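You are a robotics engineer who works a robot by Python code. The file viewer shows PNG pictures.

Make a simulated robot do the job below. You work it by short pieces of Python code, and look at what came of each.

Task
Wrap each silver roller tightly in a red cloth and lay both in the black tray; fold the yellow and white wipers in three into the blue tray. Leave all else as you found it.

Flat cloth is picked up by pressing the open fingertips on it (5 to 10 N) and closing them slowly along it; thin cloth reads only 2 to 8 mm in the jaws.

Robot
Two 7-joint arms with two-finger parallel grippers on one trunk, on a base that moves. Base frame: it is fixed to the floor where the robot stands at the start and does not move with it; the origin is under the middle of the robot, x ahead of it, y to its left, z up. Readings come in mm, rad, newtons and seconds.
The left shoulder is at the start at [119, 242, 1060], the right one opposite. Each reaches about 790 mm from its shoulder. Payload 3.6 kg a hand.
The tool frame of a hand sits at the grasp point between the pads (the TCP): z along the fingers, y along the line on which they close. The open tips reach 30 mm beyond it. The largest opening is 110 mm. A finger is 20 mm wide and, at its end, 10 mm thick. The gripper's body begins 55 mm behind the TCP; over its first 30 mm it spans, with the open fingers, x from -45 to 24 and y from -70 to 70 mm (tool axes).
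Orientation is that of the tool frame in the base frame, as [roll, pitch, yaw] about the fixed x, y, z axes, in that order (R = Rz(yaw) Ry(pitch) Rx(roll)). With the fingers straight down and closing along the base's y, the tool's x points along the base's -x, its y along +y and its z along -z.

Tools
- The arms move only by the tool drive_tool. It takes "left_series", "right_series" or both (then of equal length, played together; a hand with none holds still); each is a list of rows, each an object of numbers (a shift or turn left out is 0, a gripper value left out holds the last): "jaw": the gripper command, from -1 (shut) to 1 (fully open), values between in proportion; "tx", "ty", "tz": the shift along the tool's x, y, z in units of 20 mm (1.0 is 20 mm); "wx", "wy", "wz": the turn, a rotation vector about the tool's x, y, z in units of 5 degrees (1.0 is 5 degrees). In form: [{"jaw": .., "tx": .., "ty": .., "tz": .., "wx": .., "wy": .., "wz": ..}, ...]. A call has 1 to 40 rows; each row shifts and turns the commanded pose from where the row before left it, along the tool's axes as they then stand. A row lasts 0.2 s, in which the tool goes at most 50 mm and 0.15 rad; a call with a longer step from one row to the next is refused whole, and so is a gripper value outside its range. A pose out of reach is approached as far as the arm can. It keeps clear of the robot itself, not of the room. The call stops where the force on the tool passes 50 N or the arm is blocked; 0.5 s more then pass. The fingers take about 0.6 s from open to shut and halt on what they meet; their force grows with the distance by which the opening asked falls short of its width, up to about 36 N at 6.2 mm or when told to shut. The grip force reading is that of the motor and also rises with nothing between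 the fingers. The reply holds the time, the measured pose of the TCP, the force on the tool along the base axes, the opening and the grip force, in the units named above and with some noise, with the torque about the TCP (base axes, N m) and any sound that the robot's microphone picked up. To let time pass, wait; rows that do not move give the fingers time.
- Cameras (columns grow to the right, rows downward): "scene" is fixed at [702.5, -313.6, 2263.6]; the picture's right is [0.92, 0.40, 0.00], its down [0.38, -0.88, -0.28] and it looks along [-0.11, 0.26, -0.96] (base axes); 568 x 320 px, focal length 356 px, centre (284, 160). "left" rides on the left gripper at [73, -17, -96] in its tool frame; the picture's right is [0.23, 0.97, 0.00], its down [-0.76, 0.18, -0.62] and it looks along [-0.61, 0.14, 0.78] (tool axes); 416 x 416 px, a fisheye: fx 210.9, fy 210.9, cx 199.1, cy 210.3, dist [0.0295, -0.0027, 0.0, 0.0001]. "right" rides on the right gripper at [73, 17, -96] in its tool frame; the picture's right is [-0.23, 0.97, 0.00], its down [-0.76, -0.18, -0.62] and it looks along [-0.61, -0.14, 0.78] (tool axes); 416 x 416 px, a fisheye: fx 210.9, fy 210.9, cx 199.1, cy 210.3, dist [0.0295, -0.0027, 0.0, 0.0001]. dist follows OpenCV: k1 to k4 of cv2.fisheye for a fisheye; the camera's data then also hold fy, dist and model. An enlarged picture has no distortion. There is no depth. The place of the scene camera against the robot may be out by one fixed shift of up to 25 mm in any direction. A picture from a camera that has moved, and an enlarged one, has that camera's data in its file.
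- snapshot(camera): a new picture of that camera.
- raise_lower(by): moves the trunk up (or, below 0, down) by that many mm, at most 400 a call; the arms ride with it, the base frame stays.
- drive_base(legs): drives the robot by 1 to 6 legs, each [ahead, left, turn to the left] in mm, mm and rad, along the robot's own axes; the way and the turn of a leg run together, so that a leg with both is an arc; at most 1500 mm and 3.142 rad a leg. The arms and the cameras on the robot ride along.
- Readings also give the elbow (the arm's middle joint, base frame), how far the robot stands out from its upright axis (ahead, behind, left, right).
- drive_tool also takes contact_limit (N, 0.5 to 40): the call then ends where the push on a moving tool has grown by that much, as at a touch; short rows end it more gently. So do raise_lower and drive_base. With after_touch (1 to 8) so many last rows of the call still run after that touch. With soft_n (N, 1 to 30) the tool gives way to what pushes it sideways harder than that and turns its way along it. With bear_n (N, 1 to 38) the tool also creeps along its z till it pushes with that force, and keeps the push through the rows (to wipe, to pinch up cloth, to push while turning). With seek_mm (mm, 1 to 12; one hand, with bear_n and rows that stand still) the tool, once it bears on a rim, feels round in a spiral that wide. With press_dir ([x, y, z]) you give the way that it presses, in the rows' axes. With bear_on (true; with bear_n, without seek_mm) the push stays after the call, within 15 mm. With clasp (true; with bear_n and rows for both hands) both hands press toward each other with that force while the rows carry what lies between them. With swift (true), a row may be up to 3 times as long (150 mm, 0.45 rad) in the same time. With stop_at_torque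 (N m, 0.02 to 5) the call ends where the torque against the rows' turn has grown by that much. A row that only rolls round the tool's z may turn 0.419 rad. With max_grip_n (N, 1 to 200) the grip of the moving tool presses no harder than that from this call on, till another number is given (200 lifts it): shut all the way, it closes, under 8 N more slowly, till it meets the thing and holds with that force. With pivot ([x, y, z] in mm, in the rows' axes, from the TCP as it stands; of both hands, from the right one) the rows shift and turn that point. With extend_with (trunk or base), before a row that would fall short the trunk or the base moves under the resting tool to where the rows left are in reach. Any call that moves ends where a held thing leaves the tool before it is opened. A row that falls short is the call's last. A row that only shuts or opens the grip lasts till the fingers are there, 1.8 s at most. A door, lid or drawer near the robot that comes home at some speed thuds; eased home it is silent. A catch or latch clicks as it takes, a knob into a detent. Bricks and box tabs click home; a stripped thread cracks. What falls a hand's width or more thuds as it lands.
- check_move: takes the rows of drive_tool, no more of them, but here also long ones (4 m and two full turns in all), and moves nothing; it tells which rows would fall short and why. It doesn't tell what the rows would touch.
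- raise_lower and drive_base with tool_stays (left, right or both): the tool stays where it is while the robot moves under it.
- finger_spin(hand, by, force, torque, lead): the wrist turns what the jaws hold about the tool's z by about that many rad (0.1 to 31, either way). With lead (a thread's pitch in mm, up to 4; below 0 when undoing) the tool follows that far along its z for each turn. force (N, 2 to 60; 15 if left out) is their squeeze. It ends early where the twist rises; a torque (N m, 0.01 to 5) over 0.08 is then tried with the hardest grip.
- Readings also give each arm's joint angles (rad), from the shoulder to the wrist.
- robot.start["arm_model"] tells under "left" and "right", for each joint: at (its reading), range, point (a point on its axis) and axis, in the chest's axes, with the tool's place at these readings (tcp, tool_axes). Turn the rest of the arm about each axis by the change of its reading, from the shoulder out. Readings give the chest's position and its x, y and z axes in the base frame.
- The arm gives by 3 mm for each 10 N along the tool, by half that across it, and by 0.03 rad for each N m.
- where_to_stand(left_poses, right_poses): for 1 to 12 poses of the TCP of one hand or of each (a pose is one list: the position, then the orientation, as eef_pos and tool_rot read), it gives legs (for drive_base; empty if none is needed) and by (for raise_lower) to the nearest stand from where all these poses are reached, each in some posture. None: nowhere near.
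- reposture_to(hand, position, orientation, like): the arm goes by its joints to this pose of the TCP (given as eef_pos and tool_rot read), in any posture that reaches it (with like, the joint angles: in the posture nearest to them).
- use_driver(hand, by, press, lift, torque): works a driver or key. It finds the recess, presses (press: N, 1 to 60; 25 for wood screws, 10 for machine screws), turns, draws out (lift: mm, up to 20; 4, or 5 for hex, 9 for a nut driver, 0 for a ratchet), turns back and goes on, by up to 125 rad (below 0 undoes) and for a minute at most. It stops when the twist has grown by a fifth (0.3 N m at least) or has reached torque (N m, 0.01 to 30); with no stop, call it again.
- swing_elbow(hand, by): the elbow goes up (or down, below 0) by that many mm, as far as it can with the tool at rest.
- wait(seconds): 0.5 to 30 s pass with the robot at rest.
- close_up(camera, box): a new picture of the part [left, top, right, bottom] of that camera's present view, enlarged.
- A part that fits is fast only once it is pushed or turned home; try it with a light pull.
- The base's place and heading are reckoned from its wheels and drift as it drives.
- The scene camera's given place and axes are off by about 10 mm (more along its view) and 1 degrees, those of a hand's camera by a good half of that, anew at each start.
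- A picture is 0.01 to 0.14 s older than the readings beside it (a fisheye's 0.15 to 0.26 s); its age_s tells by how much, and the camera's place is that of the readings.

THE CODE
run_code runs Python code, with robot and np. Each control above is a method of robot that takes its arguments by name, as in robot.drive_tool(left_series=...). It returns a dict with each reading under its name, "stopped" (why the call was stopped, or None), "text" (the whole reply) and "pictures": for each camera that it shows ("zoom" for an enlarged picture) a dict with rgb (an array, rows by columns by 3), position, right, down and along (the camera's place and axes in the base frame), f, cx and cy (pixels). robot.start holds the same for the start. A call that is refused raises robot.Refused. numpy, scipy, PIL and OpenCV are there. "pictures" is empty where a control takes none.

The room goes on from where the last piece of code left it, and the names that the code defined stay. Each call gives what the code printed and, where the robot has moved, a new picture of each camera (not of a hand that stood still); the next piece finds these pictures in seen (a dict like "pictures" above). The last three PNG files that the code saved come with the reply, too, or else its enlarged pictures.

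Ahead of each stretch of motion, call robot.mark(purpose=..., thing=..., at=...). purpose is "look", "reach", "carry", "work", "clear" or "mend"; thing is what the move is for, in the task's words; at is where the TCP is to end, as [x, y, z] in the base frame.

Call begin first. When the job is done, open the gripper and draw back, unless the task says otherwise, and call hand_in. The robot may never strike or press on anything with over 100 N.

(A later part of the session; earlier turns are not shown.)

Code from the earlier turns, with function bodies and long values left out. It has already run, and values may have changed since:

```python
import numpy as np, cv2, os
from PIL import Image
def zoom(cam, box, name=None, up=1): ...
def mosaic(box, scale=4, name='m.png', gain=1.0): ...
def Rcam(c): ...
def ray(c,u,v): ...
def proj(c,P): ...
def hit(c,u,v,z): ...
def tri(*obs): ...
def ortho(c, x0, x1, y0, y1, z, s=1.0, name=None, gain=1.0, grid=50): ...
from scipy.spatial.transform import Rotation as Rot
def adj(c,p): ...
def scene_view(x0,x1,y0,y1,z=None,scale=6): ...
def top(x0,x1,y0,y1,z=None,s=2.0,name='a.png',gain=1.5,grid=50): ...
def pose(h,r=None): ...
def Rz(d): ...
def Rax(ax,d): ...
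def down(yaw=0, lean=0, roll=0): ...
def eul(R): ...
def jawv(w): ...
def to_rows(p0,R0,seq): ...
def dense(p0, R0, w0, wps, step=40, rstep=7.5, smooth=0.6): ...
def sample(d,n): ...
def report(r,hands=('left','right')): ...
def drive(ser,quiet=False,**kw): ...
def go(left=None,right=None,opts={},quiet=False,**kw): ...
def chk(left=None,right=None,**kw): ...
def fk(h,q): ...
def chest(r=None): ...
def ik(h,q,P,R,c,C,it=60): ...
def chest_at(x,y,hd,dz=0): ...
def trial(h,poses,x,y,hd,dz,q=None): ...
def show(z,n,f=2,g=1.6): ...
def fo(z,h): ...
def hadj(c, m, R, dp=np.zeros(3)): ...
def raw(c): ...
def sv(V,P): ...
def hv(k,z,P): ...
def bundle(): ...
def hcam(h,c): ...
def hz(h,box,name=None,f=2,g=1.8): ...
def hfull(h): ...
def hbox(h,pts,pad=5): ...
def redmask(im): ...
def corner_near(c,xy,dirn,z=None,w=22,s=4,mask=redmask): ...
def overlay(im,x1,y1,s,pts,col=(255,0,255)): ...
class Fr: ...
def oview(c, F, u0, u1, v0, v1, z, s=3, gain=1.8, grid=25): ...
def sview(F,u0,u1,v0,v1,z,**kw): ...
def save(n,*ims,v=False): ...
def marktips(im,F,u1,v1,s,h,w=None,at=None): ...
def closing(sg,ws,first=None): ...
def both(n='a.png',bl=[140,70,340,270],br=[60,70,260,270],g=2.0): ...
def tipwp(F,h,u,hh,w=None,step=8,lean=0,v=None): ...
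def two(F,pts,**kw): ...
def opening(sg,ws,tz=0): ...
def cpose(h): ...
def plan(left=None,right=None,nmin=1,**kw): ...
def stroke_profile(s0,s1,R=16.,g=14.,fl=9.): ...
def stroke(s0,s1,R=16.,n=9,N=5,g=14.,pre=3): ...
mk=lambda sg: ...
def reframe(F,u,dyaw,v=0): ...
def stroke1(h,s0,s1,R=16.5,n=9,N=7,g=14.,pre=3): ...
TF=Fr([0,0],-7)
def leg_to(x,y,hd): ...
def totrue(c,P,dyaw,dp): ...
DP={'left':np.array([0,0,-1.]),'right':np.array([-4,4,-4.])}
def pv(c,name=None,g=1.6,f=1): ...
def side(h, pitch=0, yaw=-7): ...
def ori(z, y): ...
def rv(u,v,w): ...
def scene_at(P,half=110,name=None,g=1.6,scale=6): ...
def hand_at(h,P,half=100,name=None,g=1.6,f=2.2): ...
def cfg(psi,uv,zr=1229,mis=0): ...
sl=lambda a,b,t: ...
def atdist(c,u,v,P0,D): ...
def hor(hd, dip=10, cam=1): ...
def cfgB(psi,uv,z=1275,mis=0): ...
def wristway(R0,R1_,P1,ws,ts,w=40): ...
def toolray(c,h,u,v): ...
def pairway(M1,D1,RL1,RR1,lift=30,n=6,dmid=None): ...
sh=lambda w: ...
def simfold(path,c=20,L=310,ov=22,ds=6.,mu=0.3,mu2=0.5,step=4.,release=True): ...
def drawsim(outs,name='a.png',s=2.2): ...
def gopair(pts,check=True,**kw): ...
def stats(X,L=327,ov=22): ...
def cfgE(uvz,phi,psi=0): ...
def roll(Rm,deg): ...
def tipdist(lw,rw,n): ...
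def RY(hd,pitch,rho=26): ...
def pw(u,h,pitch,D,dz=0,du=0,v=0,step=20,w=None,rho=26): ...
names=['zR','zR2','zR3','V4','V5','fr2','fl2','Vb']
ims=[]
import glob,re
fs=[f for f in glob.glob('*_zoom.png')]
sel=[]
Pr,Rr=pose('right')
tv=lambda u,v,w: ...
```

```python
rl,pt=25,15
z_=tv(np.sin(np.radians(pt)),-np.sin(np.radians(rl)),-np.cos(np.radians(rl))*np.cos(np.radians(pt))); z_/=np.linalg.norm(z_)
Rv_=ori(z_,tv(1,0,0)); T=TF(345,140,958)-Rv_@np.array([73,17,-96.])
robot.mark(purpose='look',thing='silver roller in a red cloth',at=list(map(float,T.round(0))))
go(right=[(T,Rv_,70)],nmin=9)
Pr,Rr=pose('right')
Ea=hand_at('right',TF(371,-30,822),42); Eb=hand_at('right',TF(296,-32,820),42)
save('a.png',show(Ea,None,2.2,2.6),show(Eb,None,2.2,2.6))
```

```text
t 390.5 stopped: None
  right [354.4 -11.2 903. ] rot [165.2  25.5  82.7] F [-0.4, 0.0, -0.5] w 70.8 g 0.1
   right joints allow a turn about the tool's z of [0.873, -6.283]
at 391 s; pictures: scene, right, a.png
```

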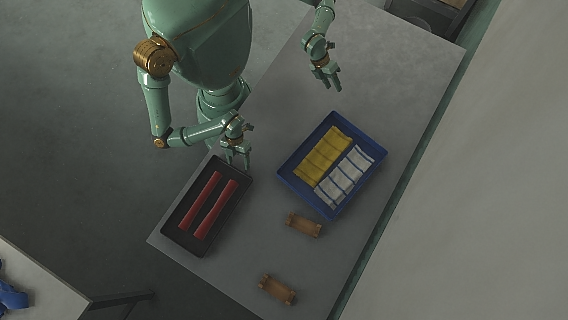

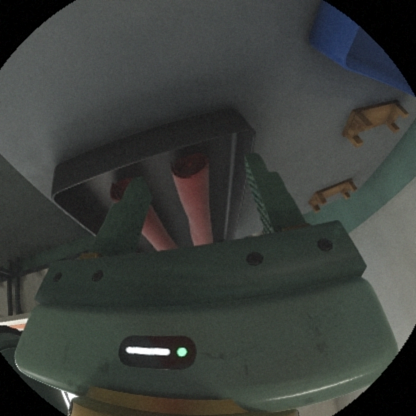

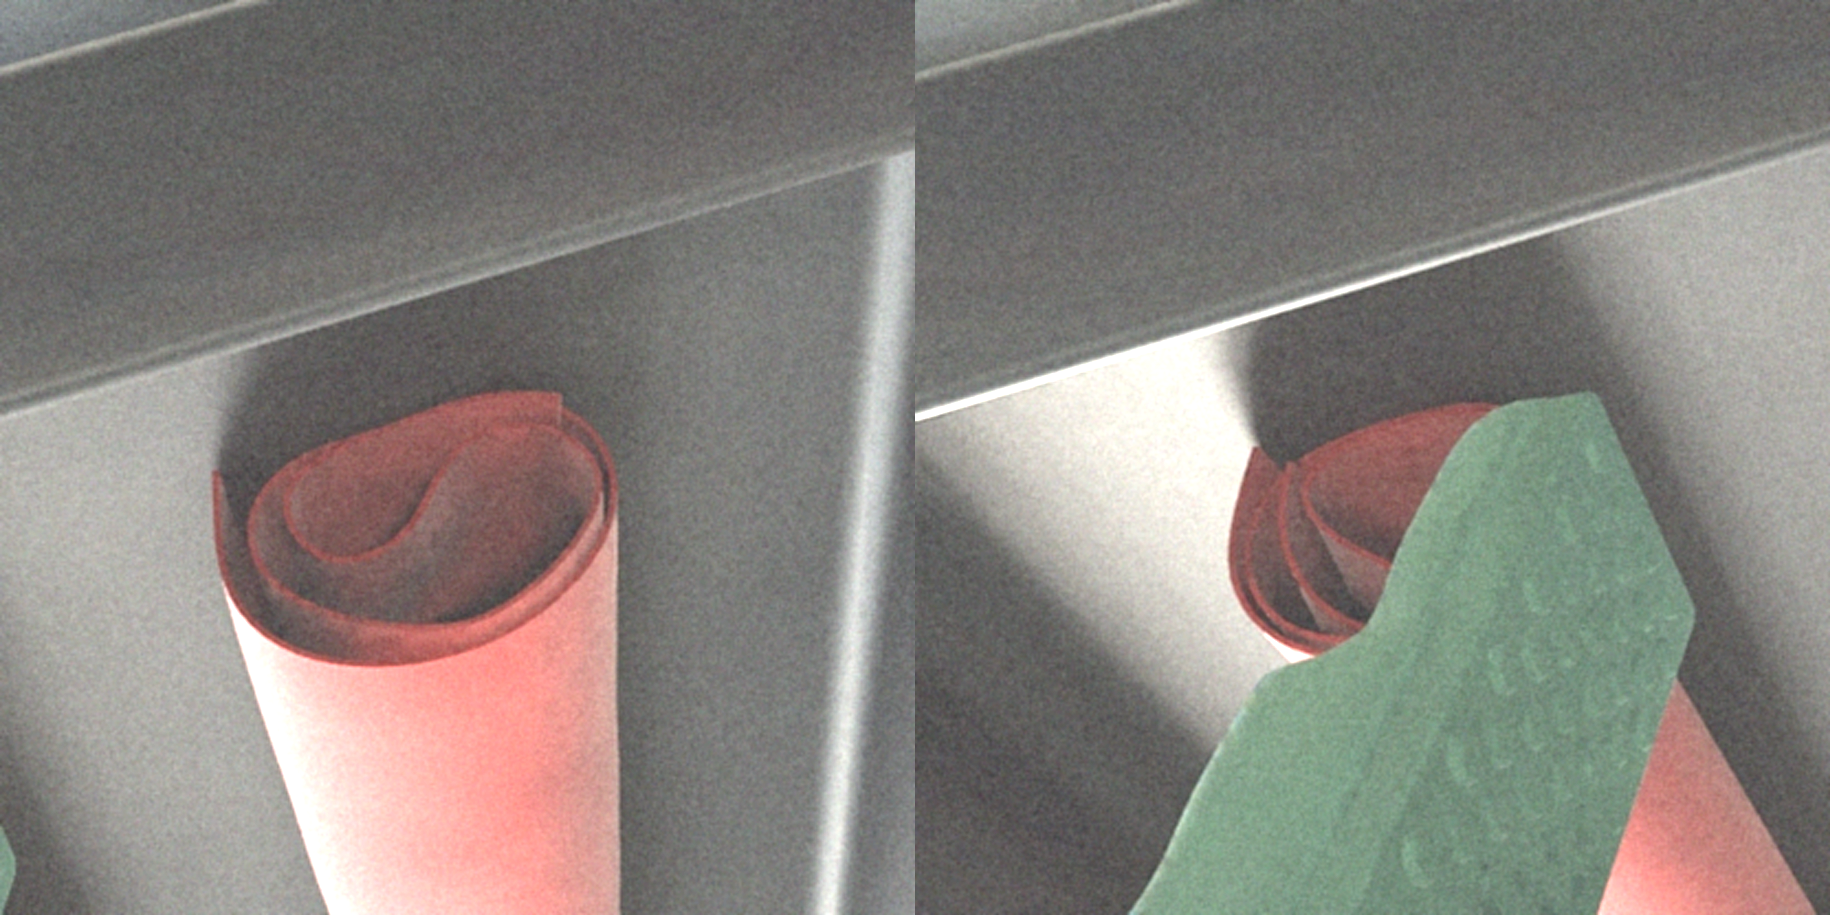

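```python
def endview(c_,u0,v,s=12,g=2.8):
    U,Z=np.meshgrid(np.arange(-32,32,1/s)+u0,np.arange(852,794,-1/s))
    P=np.r_[TF.o,0]+U[...,None]*np.r_[TF.a,0]+v*np.r_[TF.l,0]+Z[...,None]*np.array([0,0,1.])
    q=proj(c_,P).astype(np.float32); im=np.clip(cv2.remap(c_['rgb'],q[...,0],q[...,1],cv2.INTER_CUBIC).astype(float)*g,0,255).astype(np.uint8)
    for i in range(0,64,10): cv2.line(im,(i*s,0),(i*s,im.shape[0]),(0,200,200),1)
    for i in range(0,58,10): cv2.line(im,(0,i*s),(im.shape[1],i*s),(0,200,200),1)
    return im
def avg(P,half,n=6):
    cs=[hand_at('right',P,half) for _ in range(n)]; c_=dict(cs[0]); c_['rgb']=np.mean([x['rgb'] for x in cs],0).astype(np.uint8); return totrue(c_,Pr,2,DP['right'])
Ea=avg(TF(371,-30,822),36); Eb=avg(TF(296,-32,820),36)
save('a.png',endview(Ea,371,-24),endview(Eb,296,-27))
```

```text
at 391 s; pictures: a.png
```

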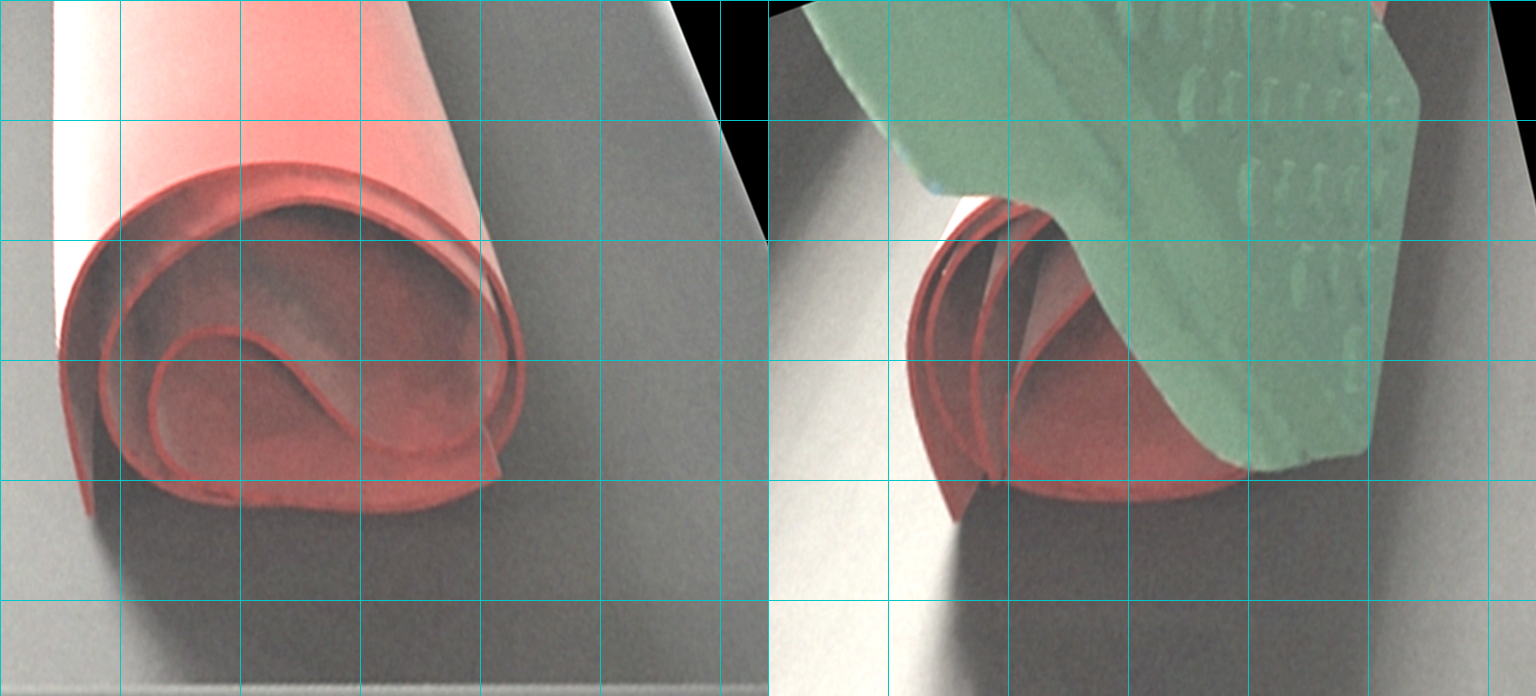

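```python
T2=TF(360,70,1050)
robot.mark(purpose='clear',thing='black tray',at=list(map(float,T2.round(0))))
go(right=[(T2,Rv_,70)])
r=report(robot.wait(seconds=2))
c=scene_at([540,30,820],480,'a.png',g=1.9,scale=4)
```

```text
t 391.9 stopped: None
  right [360.    7.9 974.9] rot [164.9  25.7  83. ] F [-0.4, -0.1, -0.7] w 70.8 g 0.0
   right hand out of reach, approached as far as the arm can row 3 (row 3: the arm would meet the robot's body; short by 38.0 mm and 0.0 rad)
   right joints allow a turn about the tool's z of [0.0, -5.236]
t 393.9 stopped: None
  left [ 579.3  399.9 1017.2] rot [144.8   0.   73. ] F [-0.4, -0.5, 0.3] w 49.8 g 0.2
  right [360.    7.5 974.8] rot [164.9  25.7  83. ] F [-0.3, -0.2, -0.7] w 70.8 g 0.2
   left_mean force [-0.39, -0.48, 0.27]
   right_mean force [-0.41, -0.13, -0.7]
at 394 s; pictures: scene, right, a.png
```

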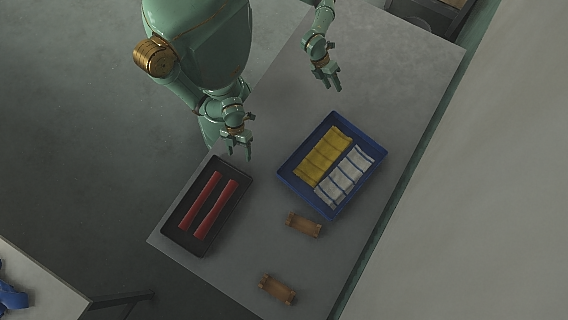

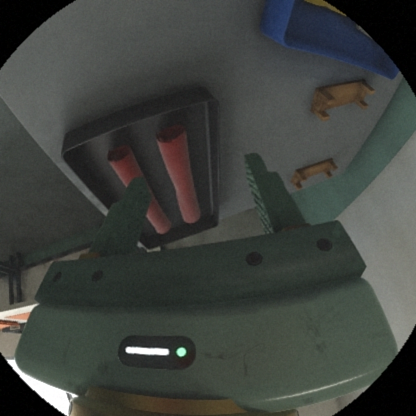

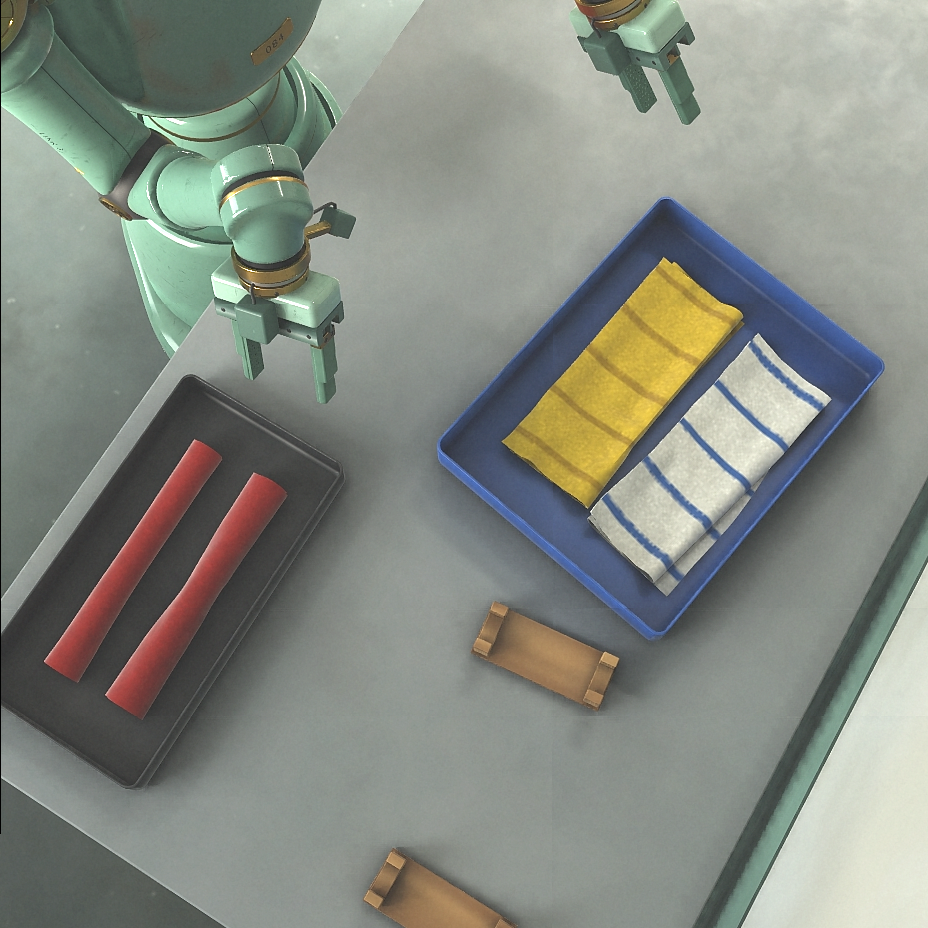

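Request:
hand_in()

```text
Handed in.
```

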